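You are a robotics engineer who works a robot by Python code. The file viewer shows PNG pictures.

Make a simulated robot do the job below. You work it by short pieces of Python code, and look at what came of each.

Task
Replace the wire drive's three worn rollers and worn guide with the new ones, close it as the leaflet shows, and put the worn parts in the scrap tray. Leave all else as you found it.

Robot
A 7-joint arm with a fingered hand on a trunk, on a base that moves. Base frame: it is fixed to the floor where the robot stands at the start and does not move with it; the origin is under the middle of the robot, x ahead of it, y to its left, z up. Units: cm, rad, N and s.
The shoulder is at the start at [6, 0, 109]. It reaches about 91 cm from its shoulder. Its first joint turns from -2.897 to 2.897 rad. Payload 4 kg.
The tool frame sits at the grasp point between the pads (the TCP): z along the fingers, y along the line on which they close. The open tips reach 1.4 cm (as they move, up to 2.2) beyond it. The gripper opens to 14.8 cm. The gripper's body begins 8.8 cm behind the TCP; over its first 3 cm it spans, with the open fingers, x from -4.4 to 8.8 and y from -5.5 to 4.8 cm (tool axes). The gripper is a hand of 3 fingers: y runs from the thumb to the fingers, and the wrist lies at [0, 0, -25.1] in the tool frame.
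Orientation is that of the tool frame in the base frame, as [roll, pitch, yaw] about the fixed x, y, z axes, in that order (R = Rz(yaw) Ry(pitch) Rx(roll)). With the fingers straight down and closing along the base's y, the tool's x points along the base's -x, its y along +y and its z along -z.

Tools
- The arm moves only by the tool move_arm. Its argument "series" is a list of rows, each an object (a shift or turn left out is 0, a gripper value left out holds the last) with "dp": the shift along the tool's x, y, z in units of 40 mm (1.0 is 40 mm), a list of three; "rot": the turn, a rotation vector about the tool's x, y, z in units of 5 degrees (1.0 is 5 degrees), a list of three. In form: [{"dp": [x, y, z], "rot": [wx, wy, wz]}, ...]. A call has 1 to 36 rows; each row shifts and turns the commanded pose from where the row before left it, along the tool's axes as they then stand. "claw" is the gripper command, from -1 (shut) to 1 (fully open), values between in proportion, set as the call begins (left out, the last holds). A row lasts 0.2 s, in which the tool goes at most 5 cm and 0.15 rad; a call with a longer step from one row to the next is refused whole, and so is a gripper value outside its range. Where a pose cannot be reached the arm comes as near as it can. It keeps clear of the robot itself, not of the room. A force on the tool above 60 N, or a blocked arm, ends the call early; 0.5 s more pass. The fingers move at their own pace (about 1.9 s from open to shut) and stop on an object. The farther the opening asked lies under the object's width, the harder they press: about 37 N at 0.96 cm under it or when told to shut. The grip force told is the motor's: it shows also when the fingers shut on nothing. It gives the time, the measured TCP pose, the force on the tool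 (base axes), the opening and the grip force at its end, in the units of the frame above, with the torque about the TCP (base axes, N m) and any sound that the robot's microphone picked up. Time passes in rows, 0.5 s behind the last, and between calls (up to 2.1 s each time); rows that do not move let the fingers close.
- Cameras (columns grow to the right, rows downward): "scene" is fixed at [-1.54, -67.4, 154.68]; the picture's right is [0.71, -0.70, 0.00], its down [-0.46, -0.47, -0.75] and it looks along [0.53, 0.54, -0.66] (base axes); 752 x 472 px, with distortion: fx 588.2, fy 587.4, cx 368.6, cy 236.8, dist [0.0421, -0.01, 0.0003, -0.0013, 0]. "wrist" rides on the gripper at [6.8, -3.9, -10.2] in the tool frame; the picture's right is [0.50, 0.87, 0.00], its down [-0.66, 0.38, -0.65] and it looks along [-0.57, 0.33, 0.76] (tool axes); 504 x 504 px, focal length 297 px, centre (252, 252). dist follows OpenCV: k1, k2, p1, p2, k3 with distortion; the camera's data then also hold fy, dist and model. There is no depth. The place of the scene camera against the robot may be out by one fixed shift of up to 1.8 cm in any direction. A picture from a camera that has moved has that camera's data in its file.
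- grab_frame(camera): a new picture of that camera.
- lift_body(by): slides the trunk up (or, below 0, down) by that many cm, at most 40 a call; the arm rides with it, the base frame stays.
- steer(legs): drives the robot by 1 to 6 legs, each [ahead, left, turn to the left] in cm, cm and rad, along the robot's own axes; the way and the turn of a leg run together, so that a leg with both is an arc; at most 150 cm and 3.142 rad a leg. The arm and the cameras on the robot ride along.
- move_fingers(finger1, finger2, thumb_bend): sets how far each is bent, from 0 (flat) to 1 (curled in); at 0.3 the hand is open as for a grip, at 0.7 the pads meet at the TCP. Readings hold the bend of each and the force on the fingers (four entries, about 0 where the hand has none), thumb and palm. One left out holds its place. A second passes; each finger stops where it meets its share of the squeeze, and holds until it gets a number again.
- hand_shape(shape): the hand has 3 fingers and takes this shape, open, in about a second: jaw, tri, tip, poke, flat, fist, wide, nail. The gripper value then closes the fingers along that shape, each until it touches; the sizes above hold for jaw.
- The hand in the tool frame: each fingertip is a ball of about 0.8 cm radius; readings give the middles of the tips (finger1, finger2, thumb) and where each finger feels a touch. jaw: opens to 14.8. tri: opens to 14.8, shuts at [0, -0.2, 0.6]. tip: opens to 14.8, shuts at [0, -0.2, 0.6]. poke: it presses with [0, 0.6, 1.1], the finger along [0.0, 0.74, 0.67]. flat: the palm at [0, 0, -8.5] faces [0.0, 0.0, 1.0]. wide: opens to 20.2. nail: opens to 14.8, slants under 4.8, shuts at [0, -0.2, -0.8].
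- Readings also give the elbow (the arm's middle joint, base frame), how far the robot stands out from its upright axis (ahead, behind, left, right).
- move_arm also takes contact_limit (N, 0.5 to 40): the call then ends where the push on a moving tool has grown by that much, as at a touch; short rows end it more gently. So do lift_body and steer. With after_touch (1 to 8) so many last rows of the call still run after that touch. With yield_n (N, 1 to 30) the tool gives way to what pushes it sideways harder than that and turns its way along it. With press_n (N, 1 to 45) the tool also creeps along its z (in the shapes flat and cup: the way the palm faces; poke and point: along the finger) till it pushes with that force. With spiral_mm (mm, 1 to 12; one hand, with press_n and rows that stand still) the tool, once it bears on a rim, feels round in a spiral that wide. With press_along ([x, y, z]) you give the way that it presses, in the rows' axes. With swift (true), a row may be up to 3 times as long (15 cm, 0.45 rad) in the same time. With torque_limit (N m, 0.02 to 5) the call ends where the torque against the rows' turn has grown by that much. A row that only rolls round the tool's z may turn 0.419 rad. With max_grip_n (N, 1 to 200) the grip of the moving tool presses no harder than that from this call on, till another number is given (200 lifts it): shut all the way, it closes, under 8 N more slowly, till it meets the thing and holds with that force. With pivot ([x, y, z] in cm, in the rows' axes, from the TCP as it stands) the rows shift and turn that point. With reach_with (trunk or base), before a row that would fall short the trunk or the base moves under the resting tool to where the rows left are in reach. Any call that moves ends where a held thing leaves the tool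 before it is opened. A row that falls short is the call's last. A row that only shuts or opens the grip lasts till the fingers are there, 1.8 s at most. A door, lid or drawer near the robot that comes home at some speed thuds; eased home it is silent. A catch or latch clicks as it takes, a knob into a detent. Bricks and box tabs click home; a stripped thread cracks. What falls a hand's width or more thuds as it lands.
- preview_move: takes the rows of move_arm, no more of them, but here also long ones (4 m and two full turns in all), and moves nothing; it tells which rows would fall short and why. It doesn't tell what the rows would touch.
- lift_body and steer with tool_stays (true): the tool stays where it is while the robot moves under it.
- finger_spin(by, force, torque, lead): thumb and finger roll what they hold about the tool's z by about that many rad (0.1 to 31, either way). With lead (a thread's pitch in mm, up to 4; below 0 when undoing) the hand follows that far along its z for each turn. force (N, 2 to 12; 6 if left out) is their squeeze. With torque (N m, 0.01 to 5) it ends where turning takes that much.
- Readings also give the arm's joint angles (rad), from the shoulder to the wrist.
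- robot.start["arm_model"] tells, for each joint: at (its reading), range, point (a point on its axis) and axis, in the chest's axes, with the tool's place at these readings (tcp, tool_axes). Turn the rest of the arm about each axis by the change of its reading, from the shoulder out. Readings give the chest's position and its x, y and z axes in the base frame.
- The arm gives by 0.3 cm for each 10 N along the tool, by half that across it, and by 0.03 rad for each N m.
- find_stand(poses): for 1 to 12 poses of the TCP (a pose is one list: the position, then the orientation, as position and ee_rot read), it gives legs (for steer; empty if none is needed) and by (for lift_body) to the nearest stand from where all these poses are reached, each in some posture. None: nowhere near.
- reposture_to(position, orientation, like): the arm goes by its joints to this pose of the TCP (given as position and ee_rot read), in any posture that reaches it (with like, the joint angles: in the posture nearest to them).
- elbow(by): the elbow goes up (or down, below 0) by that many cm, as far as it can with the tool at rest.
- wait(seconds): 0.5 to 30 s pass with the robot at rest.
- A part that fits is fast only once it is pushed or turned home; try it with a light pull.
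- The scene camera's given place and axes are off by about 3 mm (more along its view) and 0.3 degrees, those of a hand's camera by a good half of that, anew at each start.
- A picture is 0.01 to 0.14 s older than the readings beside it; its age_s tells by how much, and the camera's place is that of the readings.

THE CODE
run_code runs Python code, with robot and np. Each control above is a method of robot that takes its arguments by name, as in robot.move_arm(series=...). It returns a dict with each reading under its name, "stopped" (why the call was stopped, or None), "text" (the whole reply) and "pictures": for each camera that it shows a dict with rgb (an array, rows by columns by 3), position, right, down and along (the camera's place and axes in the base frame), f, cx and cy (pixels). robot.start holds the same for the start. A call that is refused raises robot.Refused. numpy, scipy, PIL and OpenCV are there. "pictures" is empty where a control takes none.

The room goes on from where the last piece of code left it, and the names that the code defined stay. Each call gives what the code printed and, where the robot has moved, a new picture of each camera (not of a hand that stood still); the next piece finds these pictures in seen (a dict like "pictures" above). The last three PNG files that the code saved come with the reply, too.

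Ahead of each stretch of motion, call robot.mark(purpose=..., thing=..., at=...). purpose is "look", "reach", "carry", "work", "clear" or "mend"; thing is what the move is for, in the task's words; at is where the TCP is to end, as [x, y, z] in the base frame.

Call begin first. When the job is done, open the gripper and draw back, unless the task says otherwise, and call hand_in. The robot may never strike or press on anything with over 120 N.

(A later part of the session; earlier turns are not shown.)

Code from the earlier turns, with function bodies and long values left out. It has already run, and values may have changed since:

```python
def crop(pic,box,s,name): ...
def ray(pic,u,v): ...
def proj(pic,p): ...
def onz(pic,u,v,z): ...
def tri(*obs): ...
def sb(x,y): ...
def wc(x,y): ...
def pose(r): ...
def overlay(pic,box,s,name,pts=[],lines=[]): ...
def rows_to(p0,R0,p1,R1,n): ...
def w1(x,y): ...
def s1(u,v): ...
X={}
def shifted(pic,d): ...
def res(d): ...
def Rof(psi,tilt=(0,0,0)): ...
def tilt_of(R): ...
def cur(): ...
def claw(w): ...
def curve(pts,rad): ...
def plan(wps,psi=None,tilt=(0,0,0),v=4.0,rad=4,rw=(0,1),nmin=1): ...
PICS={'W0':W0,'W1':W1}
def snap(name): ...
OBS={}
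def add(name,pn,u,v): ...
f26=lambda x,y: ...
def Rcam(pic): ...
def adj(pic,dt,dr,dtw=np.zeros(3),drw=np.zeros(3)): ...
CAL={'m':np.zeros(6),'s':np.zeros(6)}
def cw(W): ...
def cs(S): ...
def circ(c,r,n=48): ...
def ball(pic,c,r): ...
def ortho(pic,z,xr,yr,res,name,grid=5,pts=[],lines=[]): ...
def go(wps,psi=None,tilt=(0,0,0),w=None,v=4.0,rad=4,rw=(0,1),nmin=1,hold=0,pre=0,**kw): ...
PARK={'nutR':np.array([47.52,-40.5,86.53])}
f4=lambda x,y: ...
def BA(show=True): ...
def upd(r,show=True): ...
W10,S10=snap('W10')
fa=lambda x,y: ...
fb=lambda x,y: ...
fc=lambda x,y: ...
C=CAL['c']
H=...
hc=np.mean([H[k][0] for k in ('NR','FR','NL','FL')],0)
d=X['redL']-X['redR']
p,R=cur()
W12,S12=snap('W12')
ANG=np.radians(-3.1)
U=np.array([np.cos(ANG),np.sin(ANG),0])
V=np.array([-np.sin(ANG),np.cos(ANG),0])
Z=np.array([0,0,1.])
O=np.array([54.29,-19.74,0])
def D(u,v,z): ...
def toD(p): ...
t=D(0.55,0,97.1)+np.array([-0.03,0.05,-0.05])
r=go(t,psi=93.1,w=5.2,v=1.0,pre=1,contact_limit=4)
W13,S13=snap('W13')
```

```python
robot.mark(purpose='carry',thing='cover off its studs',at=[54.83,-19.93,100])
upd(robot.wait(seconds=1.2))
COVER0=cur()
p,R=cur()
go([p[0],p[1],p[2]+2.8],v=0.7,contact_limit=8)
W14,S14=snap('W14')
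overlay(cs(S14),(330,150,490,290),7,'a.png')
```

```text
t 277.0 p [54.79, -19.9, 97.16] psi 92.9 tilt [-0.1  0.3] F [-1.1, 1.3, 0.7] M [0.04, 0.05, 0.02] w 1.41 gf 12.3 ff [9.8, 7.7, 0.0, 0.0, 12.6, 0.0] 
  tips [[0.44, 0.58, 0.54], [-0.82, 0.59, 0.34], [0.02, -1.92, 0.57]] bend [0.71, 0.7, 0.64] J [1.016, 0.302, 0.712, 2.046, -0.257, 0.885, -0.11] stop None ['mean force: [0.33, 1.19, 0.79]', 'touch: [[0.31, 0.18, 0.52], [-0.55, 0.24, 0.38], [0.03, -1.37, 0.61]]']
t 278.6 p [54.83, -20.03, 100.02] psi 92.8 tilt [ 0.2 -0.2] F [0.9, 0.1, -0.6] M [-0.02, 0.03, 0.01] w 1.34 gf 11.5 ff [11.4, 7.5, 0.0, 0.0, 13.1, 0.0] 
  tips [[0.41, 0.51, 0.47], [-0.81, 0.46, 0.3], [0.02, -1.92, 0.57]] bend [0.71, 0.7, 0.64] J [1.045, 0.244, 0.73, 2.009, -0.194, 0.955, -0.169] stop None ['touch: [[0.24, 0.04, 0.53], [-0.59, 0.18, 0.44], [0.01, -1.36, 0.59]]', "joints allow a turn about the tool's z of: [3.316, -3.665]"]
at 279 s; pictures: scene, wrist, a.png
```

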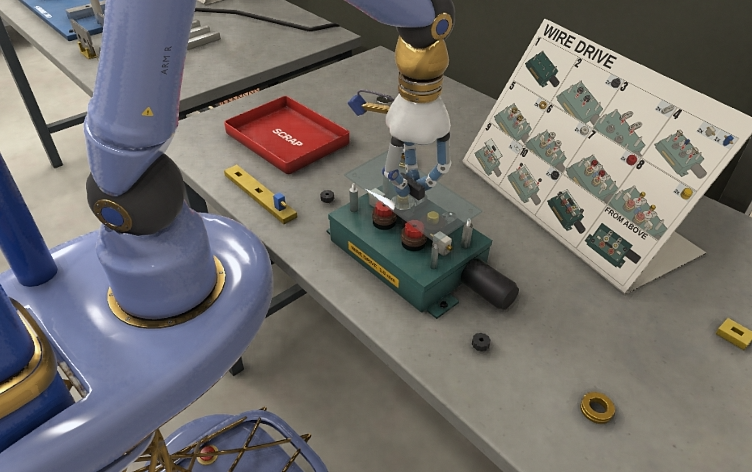

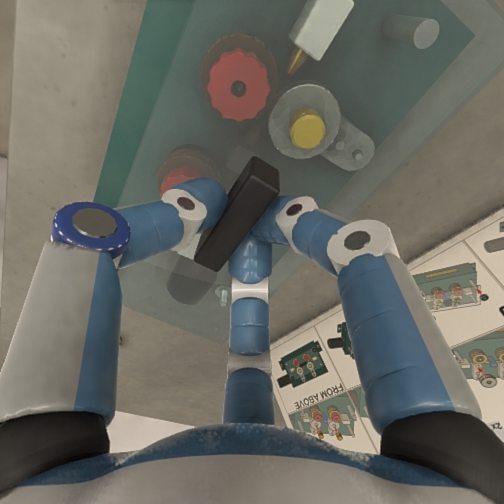

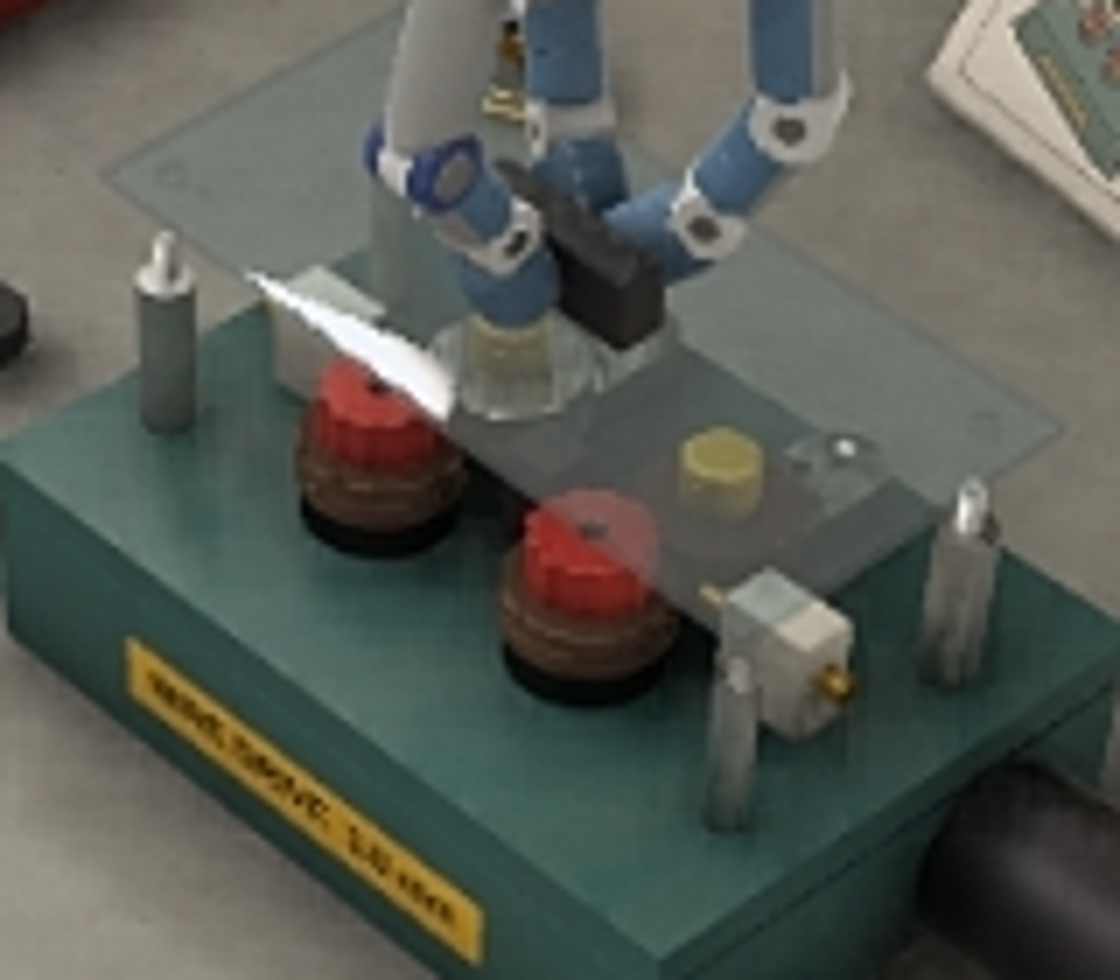

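```python
Sx=cs(S14)
f7=lambda x,y:(330+x/7-.5,150+y/7-.5)
print('cover corners at rest',[toD(onz(CAL['c']['W1'],160+x/6-.5,120+y/6-.5,95.42)).round(2) for x,y in [(358,65),(955,942)]])
print('held',[toD(onz(Sx,*f7(x,y),98.25)).round(2) for x,y in [(103,178),(1063,430),(172,175),(985,425)]])
overlay(cw(W14),(60,0,504,400),3,'a.png',[],[[D(a*4.7,b*10.3,98.25) for a,b in [(1,1),(1,-1),(-1,-1),(-1,1),(1,1)]]])
overlay(Sx,(330,150,490,290),7,'b.png',[],[[D(a*4.7,b*10.3,98.25) for a,b in [(1,1),(1,-1),(-1,-1),(-1,1),(1,1)]]])
```

```text
cover corners at rest [array([ -4.88, -10.39,  95.42]), array([ 4.74, 10.43, 95.42])]
held [array([-4.89,  9.73, 98.25]), array([  4.42, -10.61,  98.25]), array([-3.64,  8.78, 98.25]), array([ 3.32, -9.42, 98.25])]
at 279 s; pictures: a.png, b.png
```

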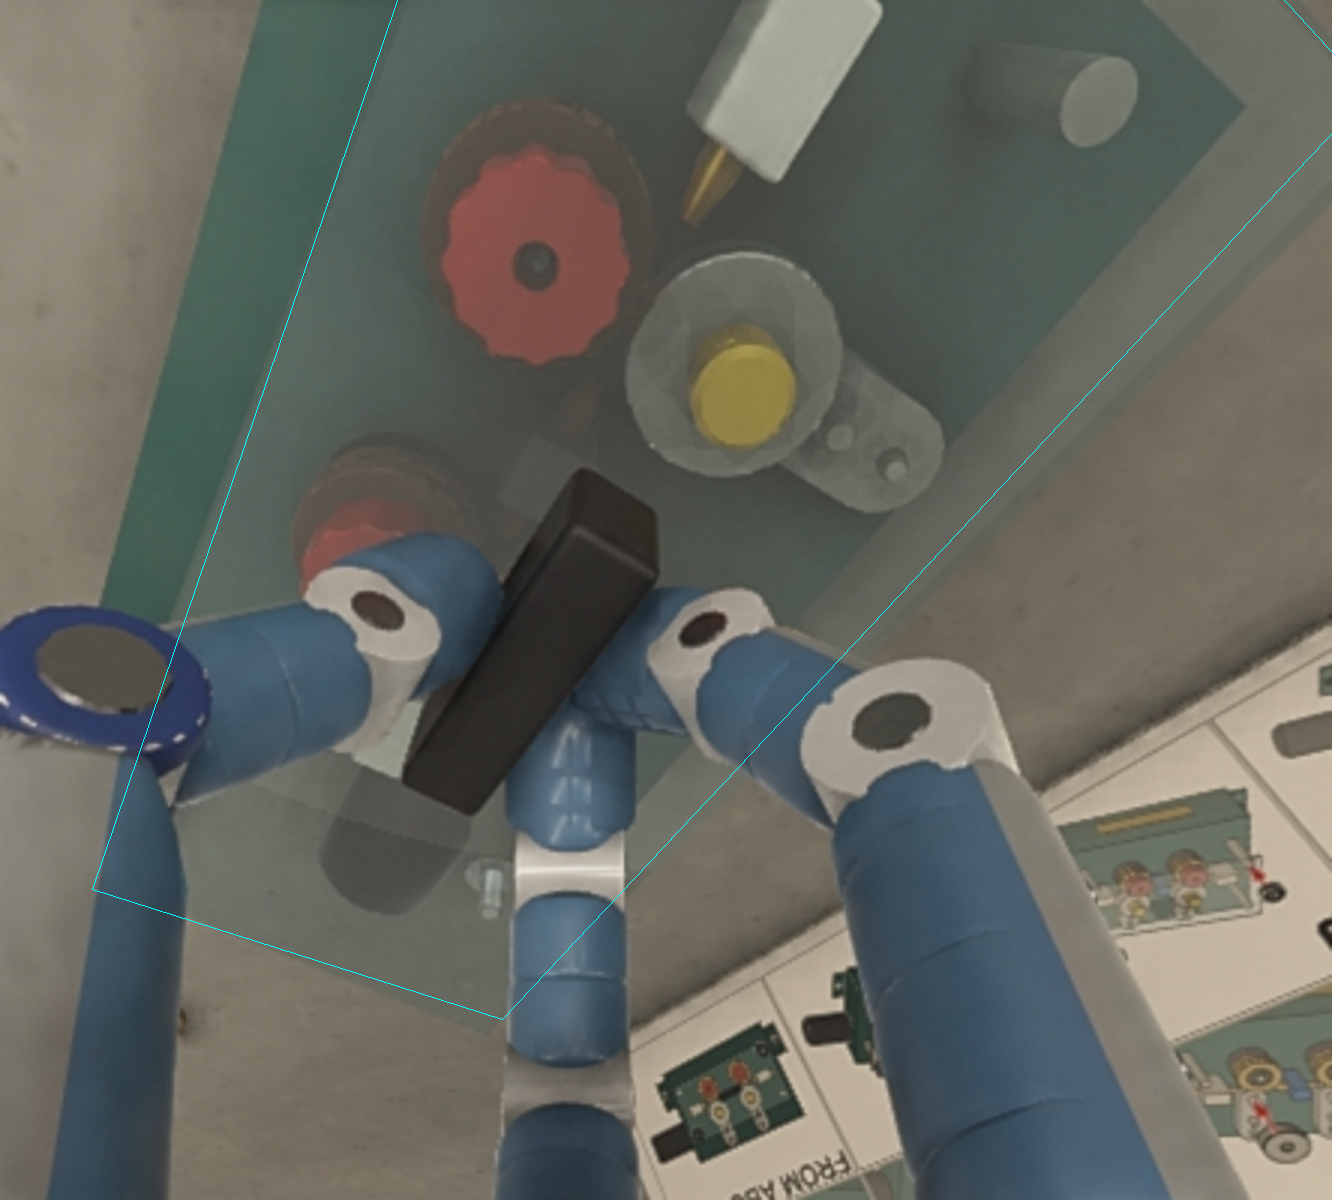

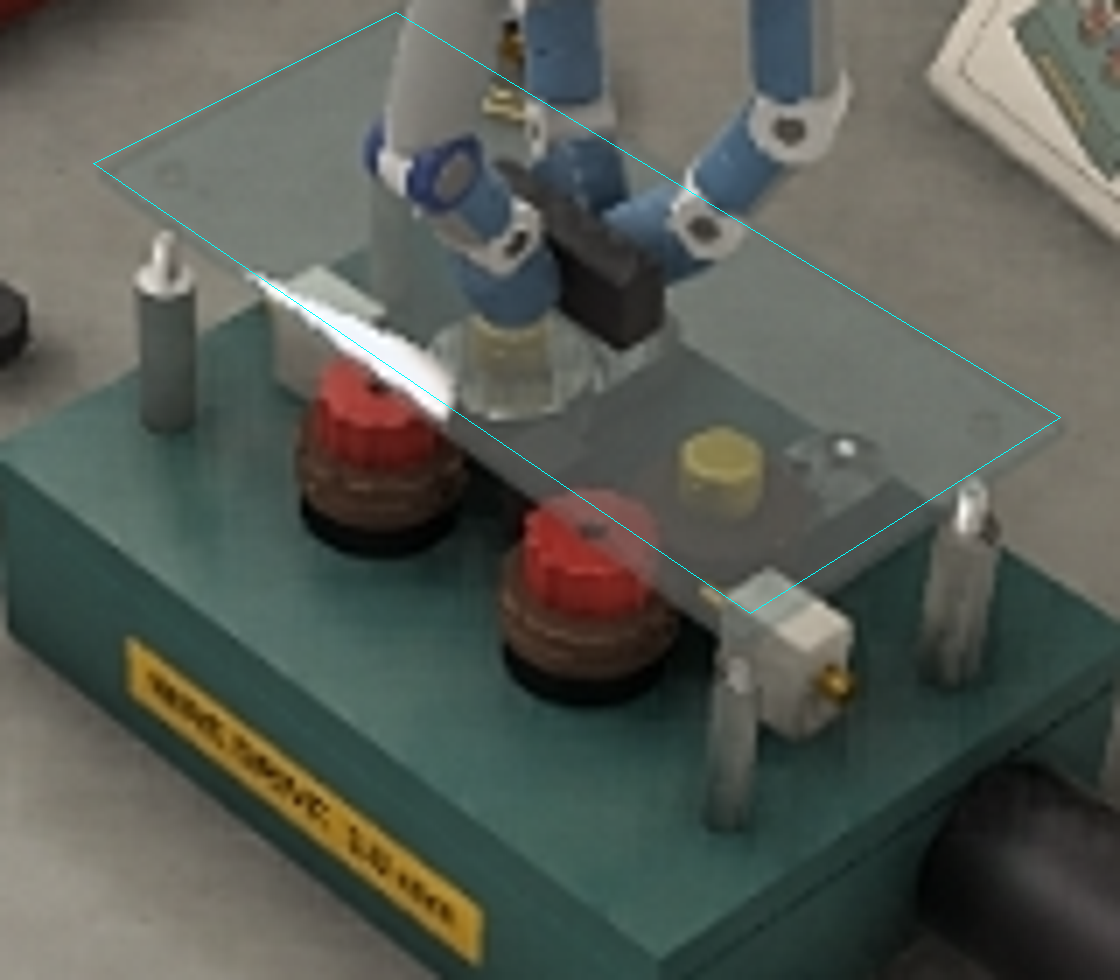

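```python
robot.mark(purpose='carry',thing='cover to the table behind the drive',at=D(15.8,0,87.1).tolist())
go([D(15.8,0,100.5),D(15.8,0,88.3)],rad=3.5,v=3.0)
W15,S15=snap('W15')
p,R=cur()
go([p[0],p[1],86.6],v=0.4,contact_limit=3.5)
PARK['cover']=cur()[0]
W16,S16=snap('W16')
crop(S16,(330,160,510,300),7,'a.png')
```

```text
t 281.2 p [70.29, -20.57, 88.2] psi 92.9 tilt [-0.1 -0.1] F [0.2, 0.0, -1.3] M [0.03, -0.01, 0.01] w 1.34 gf 11.6 ff [12.6, 7.1, 0.1, 0.0, 14.8, 0.0] 
  tips [[0.41, 0.51, 0.47], [-0.81, 0.46, 0.3], [-0.01, -2.0, 0.61]] bend [0.71, 0.7, 0.64] J [0.674, 0.826, 0.576, 1.51, -0.511, 0.955, 0.103] stop None ['touch: [[0.25, 0.05, 0.59], [-0.64, 0.08, 0.44], [0.03, -1.5, 0.6]]', "joints allow a turn about the tool's z of: [3.84, -3.491]"]
t 283.2 p [70.1, -20.53, 86.9] psi 92.9 tilt [-0.1 -0.1] F [0.6, 0.0, 0.4] M [0.0, 0.03, -0.05] w 1.48 gf 12.0 ff [13.3, 7.4, 0.1, 0.0, 15.9, 0.1] 
  tips [[0.41, 0.51, 0.47], [-0.85, 0.59, 0.44], [-0.01, -2.0, 0.61]] bend [0.71, 0.7, 0.63] J [0.667, 0.845, 0.562, 1.518, -0.52, 0.927, 0.108] stop stopped in row 6: the force on the tool changed by as much as was asked; the commanded pose now lies on the row's line, as far along as the tool got ['touch: [[0.26, -0.06, 0.45], [-0.67, 0.07, 0.46], [-0.03, -1.56, 0.61]]', "joints allow a turn about the tool's z of: [3.84, -3.491]", "stopped in row 6: the force on the tool changed by as much as was asked; the commanded pose now lies on the row's line, as far along as the tool got"]
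at 283 s; pictures: scene, wrist, a.png
```

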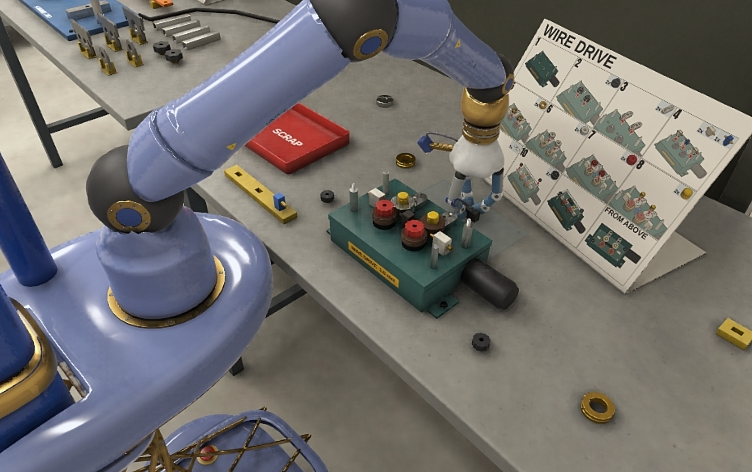

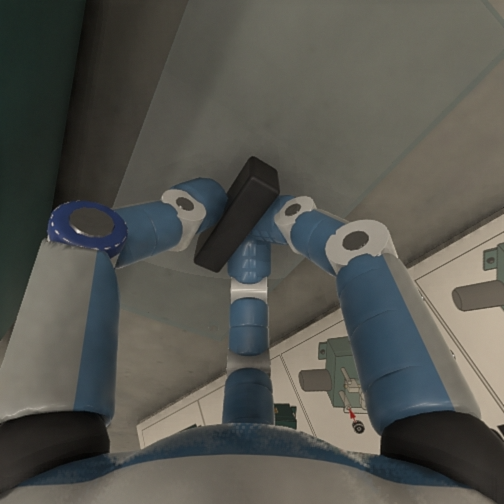

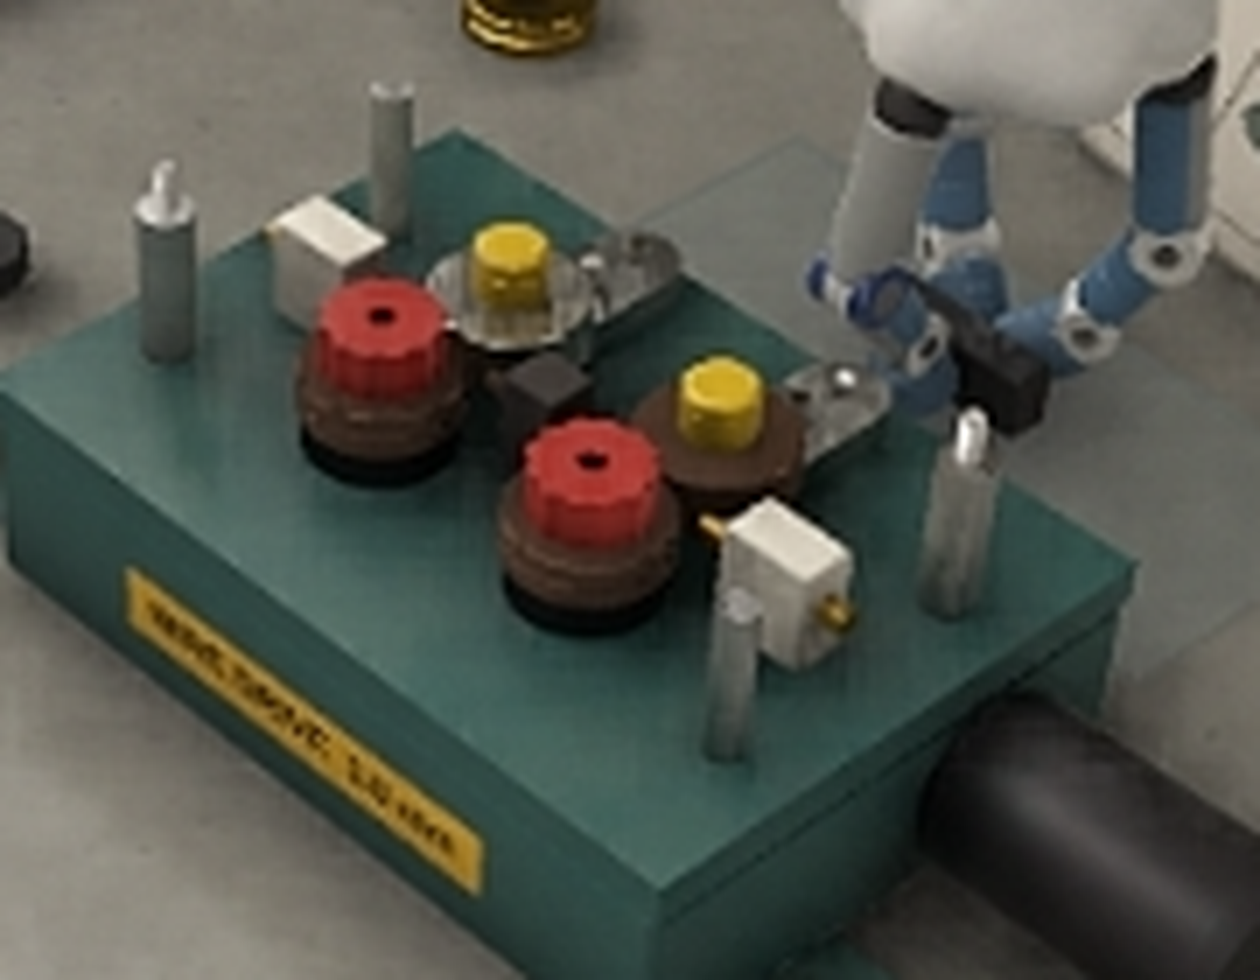

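```python
def psi_for(theta_thumb): return 273.1-theta_thumb
p,R=cur()
t=D(2.07,-3.42,98.5)
robot.mark(purpose='reach',thing='yellow cap over the worn pressure roller',at=t.tolist())
go([[p[0],p[1],101],[t[0],t[1],101.5],t],psi=psi_for(140),w=3.1,pre=3,rad=5,rw=(0.2,0.95))
W17,S17=snap('W17')
overlay(cw(W17),(0,0,504,504),2.8,'a.png',[X[k] for k in X])
# finger joints from the side view
def tool_plane(pic,u,v,n,d):
    p,R=pic['tcp'];o,dd=ray(cw(pic),u,v);o=R.T@(o-p);dd=R.T@dd
    return (o+dd*(d-o@n)/(dd@n)).round(2)
for pn,pts in (('W2',[(413,501),(158,562)]),('W12',[(438,511),(187,566)])):
    print(pn,tool_plane(PICS[pn],*f26(*pts[0]),np.array([1.,0,0]),0.85),tool_plane(PICS[pn],*f26(*pts[1]),np.array([1.,0,0]),1.1))
print(tool_plane(W10,*f4(233,338),np.array([1.,0,0]),0.85),tool_plane(W10,94,221,np.array([1.,0,0]),1.1))
```

```text
t 287.0 p [56.07, -23.4, 98.39] psi 133.3 tilt [0.2 0. ] F [-0.1, 0.1, 0.5] M [-0.02, -0.01, 0.03] w 2.96 gf 0.0 ff [0.0, 0.1, 0.1, 0.0, 0.0, 0.1] 
  tips [[1.97, 1.16, 0.64], [-2.0, 1.16, 0.62], [-0.01, -2.3, 0.67]] bend [0.62, 0.62, 0.62] J [0.897, 0.318, 0.51, 1.936, -0.188, 0.937, 0.461] stop None ["joints allow a turn about the tool's z of: [2.793, -4.189]"]
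W2 [ 0.85 -3.91 -1.4 ] [ 1.1  -5.64 -4.4 ]
W12 [ 0.85 -3.43 -1.5 ] [ 1.1  -5.25 -4.38]
[ 0.85 -2.93 -0.84] [ 1.1  -5.09 -3.77]
at 287 s; pictures: scene, wrist, a.png
```

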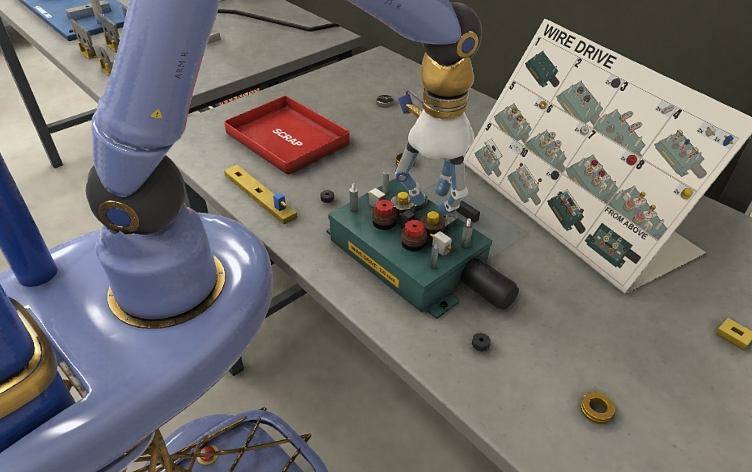

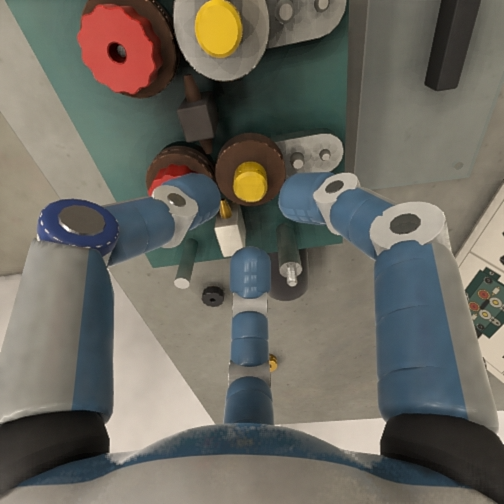

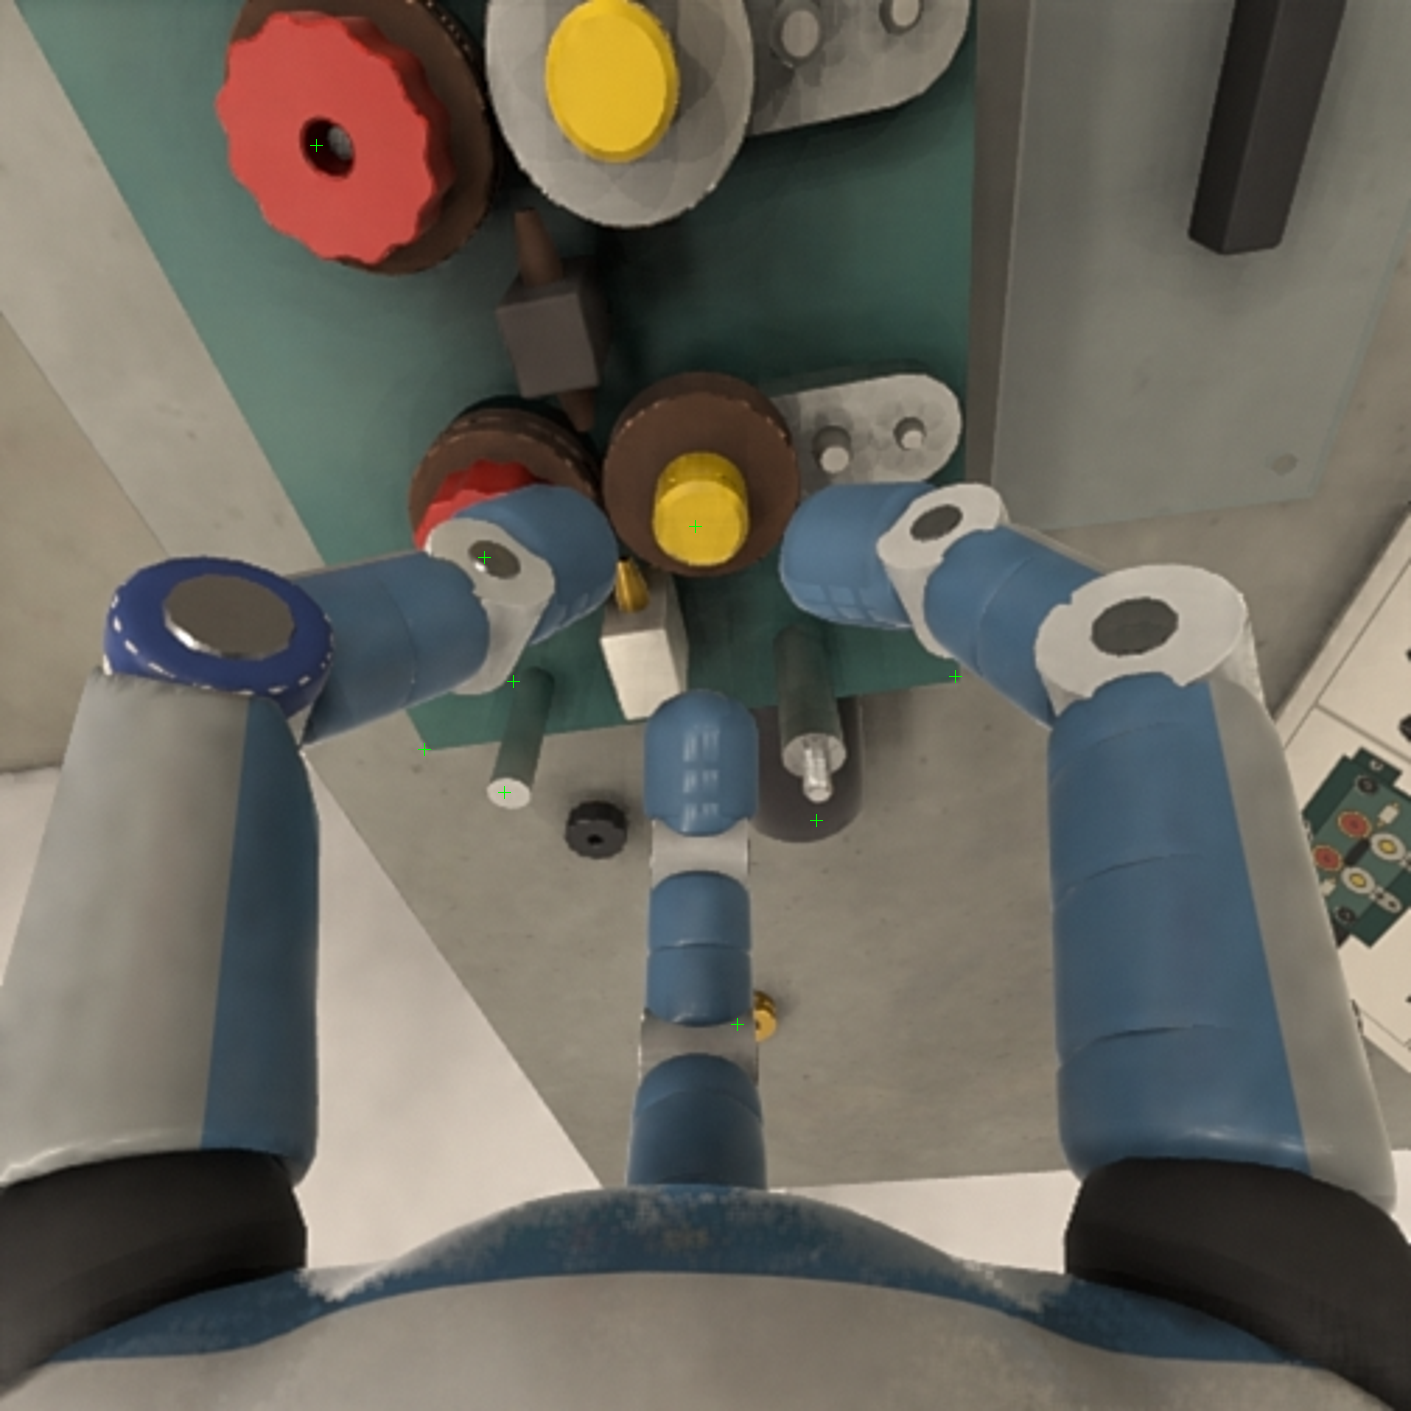

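```python
f28=lambda x,y:(x/2.8-.5,y/2.8-.5)
for k,xy in {'redL':(328,148),'postNR':(509,793),'cNR':(425,748),'cFR':(958,682),'yelR':(700,526),'yelL':(611,82),'gNL':(497,313),'gFL':(581,301),'gFR':(599,385),'gNR':(524,397),'wRNi':(600,638),'wRFi':(666,629),'wRNo':(626,720),'studR':(818,790),'pinR1':(834,457),'pinR2':(910,435),'pinL1':(799,33),'pinL2':(901,10),'gnozL':(527,211),'wRnoz':(623,561),'postR':(815,755)}.items(): add(k,'W17',*f28(*xy))
fS=lambda x,y:(330+x/7-.5,160+y/7-.5)
for k,xy in {'yelL':(511,244),'gNL':(499,377),'gFL':(548,349),'gFR':(594,381),'gNR':(546,410),'wRNi':(722,529),'wRFi':(770,499),'wRNo':(805,581),'wRFo':(852,549),'studR':(973,412),'studL':(164,164),'wLNo':(272,221),'wLFo':(320,196),'wLFi':(387,240),'wLNi':(340,268),'wRnoz':(701,520),'postL':(166,207)}.items(): add(k,'S',*fS(*xy))
f3=lambda x,y:(60+x/3-.5,y/3-.5)
for k,xy in {'redL':(535,265),'postFL':(1099,101),'yelL':(744,398),'wLNi':(687,112),'wLFi':(779,184),'wLFo':(884,6),'pinL1':(840,437),'pinL2':(896,469),'wLnoz':(689,221),'cFL':(1245,106),'gNL':(532,434)}.items(): add(k,'W14',*f3(*xy))
for k,xy in {'wRNi':(461,266),'wRFi':(528,267),'wRNo':(470,377),'wRFo':(532,379),'wRnoz':(496,193),'pinR1':(724,120),'pinR2':(798,121)}.items(): add(k,'W2',*f26(*xy))
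add('cFL','S',*fS(457,128));add('cFL','W8',*f26(1110,43));add('pinL1','W8',*f26(1047,458));add('pinL2','W8',*f26(1108,426))
add('wLnoz','W9',296.5,72);add('redL','W9',353,112);add('postFL','W9',154,43)
for n in ('W17','W14','W9'): PICS[n]
BA(False)
for k in OBS:
    if len(OBS[k])>1: print(k,toD(X[k]).round(2),[(ob[0],round(float(np.linalg.norm(proj(CAL['c'][ob[0]],X[k])-ob[1:])),1)) for ob in OBS[k]])
print({n:d.round(3) for n,d in CAL['d'].items()})
```

```text
mount [ 0.1782  0.0565  0.056  -0.0029 -0.0006 -0.0025] scene [-0.1407 -0.5166 -0.0435 -0.0024  0.0007  0.0018]
nutR [ 3.62 -9.17 97.05] [('W0', 0.2), ('W1', 0.2), ('S', 0.2), ('W2', 0.0)]
nutL [-3.57  9.2  97.06] [('W0', 0.3), ('W1', 0.2), ('S', 0.3), ('W8', 0.0)]
redR [-2.03 -3.37 94.47] [('W0', 0.4), ('W1', 0.1), ('S', 0.2), ('W2', 0.1), ('W8', 0.3)]
redL [-2.01  3.41 94.52] [('W0', 0.5), ('W1', 0.1), ('S', 0.3), ('W8', 0.4), ('W17', 0.2), ('W14', 0.3), ('W9', 0.4)]
yelR [ 2.1  -3.44 94.37] [('W0', 0.5), ('W1', 0.4), ('S', 0.1), ('W5', 0.3), ('W17', 0.3)]
postNR [-3.57 -9.19 95.03] [('W0', 0.3), ('W1', 0.5), ('S', 0.6), ('W2', 0.3), ('W8', 0.3), ('W5', 0.2), ('W17', 0.3)]
postFL [ 3.64  9.17 95.07] [('W0', 0.2), ('W1', 0.2), ('S', 0.2), ('W8', 0.1), ('W14', 0.1), ('W9', 0.1)]
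cNL [-7.52 11.13 90.79] [('W0', 0.9), ('W1', 0.4), ('S', 0.3), ('W8', 0.1)]
cFR [  7.81 -11.14  90.88] [('W0', 0.5), ('W1', 0.4), ('S', 0.4), ('W2', 0.6), ('W5', 0.2), ('W17', 0.5)]
foot [ -6.51 -13.26  85.37] [('W0', 0.2), ('W1', 0.2), ('S', 0.1)]
steel [32.48 40.44 85.35] [('W0', 0.2), ('W1', 0.2), ('S', 0.3)]
brass2 [ -2.2  -37.63  86.01] [('W2', 0.2), ('S', 0.2)]
cNR [ -7.55 -11.12  90.85] [('W2', 0.3), ('S', 0.3), ('W8', 0.6), ('W5', 0.1), ('W17', 0.8)]
yelL [ 2.1   3.42 94.42] [('W17', 0.2), ('S', 0.0), ('W14', 0.3)]
gNL [-0.66  0.69 93.59] [('W17', 0.3), ('S', 0.9), ('W14', 0.2)]
gFL [ 0.8   0.64 93.66] [('W17', 0.2), ('S', 0.7)]
gFR [ 0.74 -0.78 93.61] [('W17', 0.0), ('S', 0.1)]
gNR [-0.68 -0.77 93.53] [('W17', 0.1), ('S', 0.5)]
wRNi [-0.68 -6.23 93.54] [('W17', 0.3), ('S', 0.4), ('W2', 0.4)]
wRFi [ 0.8  -6.18 93.59] [('W17', 0.3), ('S', 0.3), ('W2', 0.3)]
wRNo [-0.69 -8.62 93.65] [('W17', 0.1), ('S', 0.1), ('W2', 0.1)]
studR [ 3.65 -9.08 96.22] [('W17', 0.1), ('S', 0.3)]
pinR1 [ 4.85 -3.46 92.31] [('W17', 0.1), ('W2', 0.1)]
pinR2 [ 6.45 -3.43 91.92] [('W17', 0.2), ('W2', 0.2)]
pinL1 [ 4.82  3.4  92.55] [('W17', 0.2), ('W14', 0.5), ('W8', 0.2)]
pinL2 [ 6.4   3.4  92.24] [('W17', 0.4), ('W14', 0.4), ('W8', 0.3)]
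wRnoz [ 4.000e-02 -4.980e+00  9.253e+01] [('W17', 0.3), ('S', 0.5), ('W2', 0.3)]
wRFo [ 0.77 -8.58 93.68] [('S', 0.1), ('W2', 0.0)]
wLFo [ 0.76  8.62 93.57] [('S', 0.2), ('W14', 0.0)]
wLFi [ 0.81  6.17 93.64] [('S', 0.3), ('W14', 0.1)]
wLNi [-0.96  6.2  93.66] [('S', 1.0), ('W14', 0.2)]
wLnoz [5.000e-02 4.940e+00 9.271e+01] [('W14', 0.3), ('W9', 0.3)]
cFL [ 7.82 11.14 90.85] [('W14', 0.1), ('S', 0.0), ('W8', 0.1)]
{'W0': array([-0.016,  0.003,  0.041,  0.001, -0.002, -0.001]), 'W1': array([ 0.017,  0.016,  0.049,  0.   , -0.002, -0.   ]), 'W14': array([ 0.048, -0.126, -0.086, -0.001,  0.001,  0.001]), 'W17': array([-0.058,  0.102,  0.014,  0.001,  0.001,  0.002]), 'W2': array([ 0.018,  0.016, -0.029,  0.   , -0.001, -0.   ]), 'W5': array([-0.027, -0.004,  0.002, -0.001,  0.   , -0.001]), 'W8': array([ 0.059, -0.011, -0.078,  0.   ,  0.   , -0.001]), 'W9': array([-0.039, -0.007,  0.08 , -0.   , -0.   ,  0.   ])}
at 287 s; pictures: none, as the robot has not moved
```

```python
O=np.array([54.29,-19.74,0])+0.04*U
def box(u0,u1,v0,v1,z): return [D(u0,v0,z),D(u1,v0,z),D(u1,v1,z),D(u0,v1,z),D(u0,v0,z)]
def model(zt=92.95,zb=91.85):
    L=[]
    for s in (-1,1):
        c=lambda u,z,r:circ(D(u,s*3.41,z),r)
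        L+=[c(-2.06,94.5,1.45),c(-2.06,zt,2.0),c(-2.06,zb,2.0),c(2.06,zt,1.95),c(2.06,zb,1.95),c(2.06,94.4,0.85),c(2.06,zt,0.87)]
        L+=[box(-.74,.74,s*6.2,s*8.6,93.6)]
    L+=[box(-.72,.72,-.72,.72,93.6)]
    return L
C=CAL['c']
overlay(C['W17'],(60,0,360,260),5,'a.png',[],model())
Sx=cs(S16);overlay(Sx,(360,180,470,270),12,'b.png',[],model())
overlay(C['W14'],(150,0,400,220),5,'c.png',[],model())
```

```text
at 287 s; pictures: a.png, b.png, c.png
```

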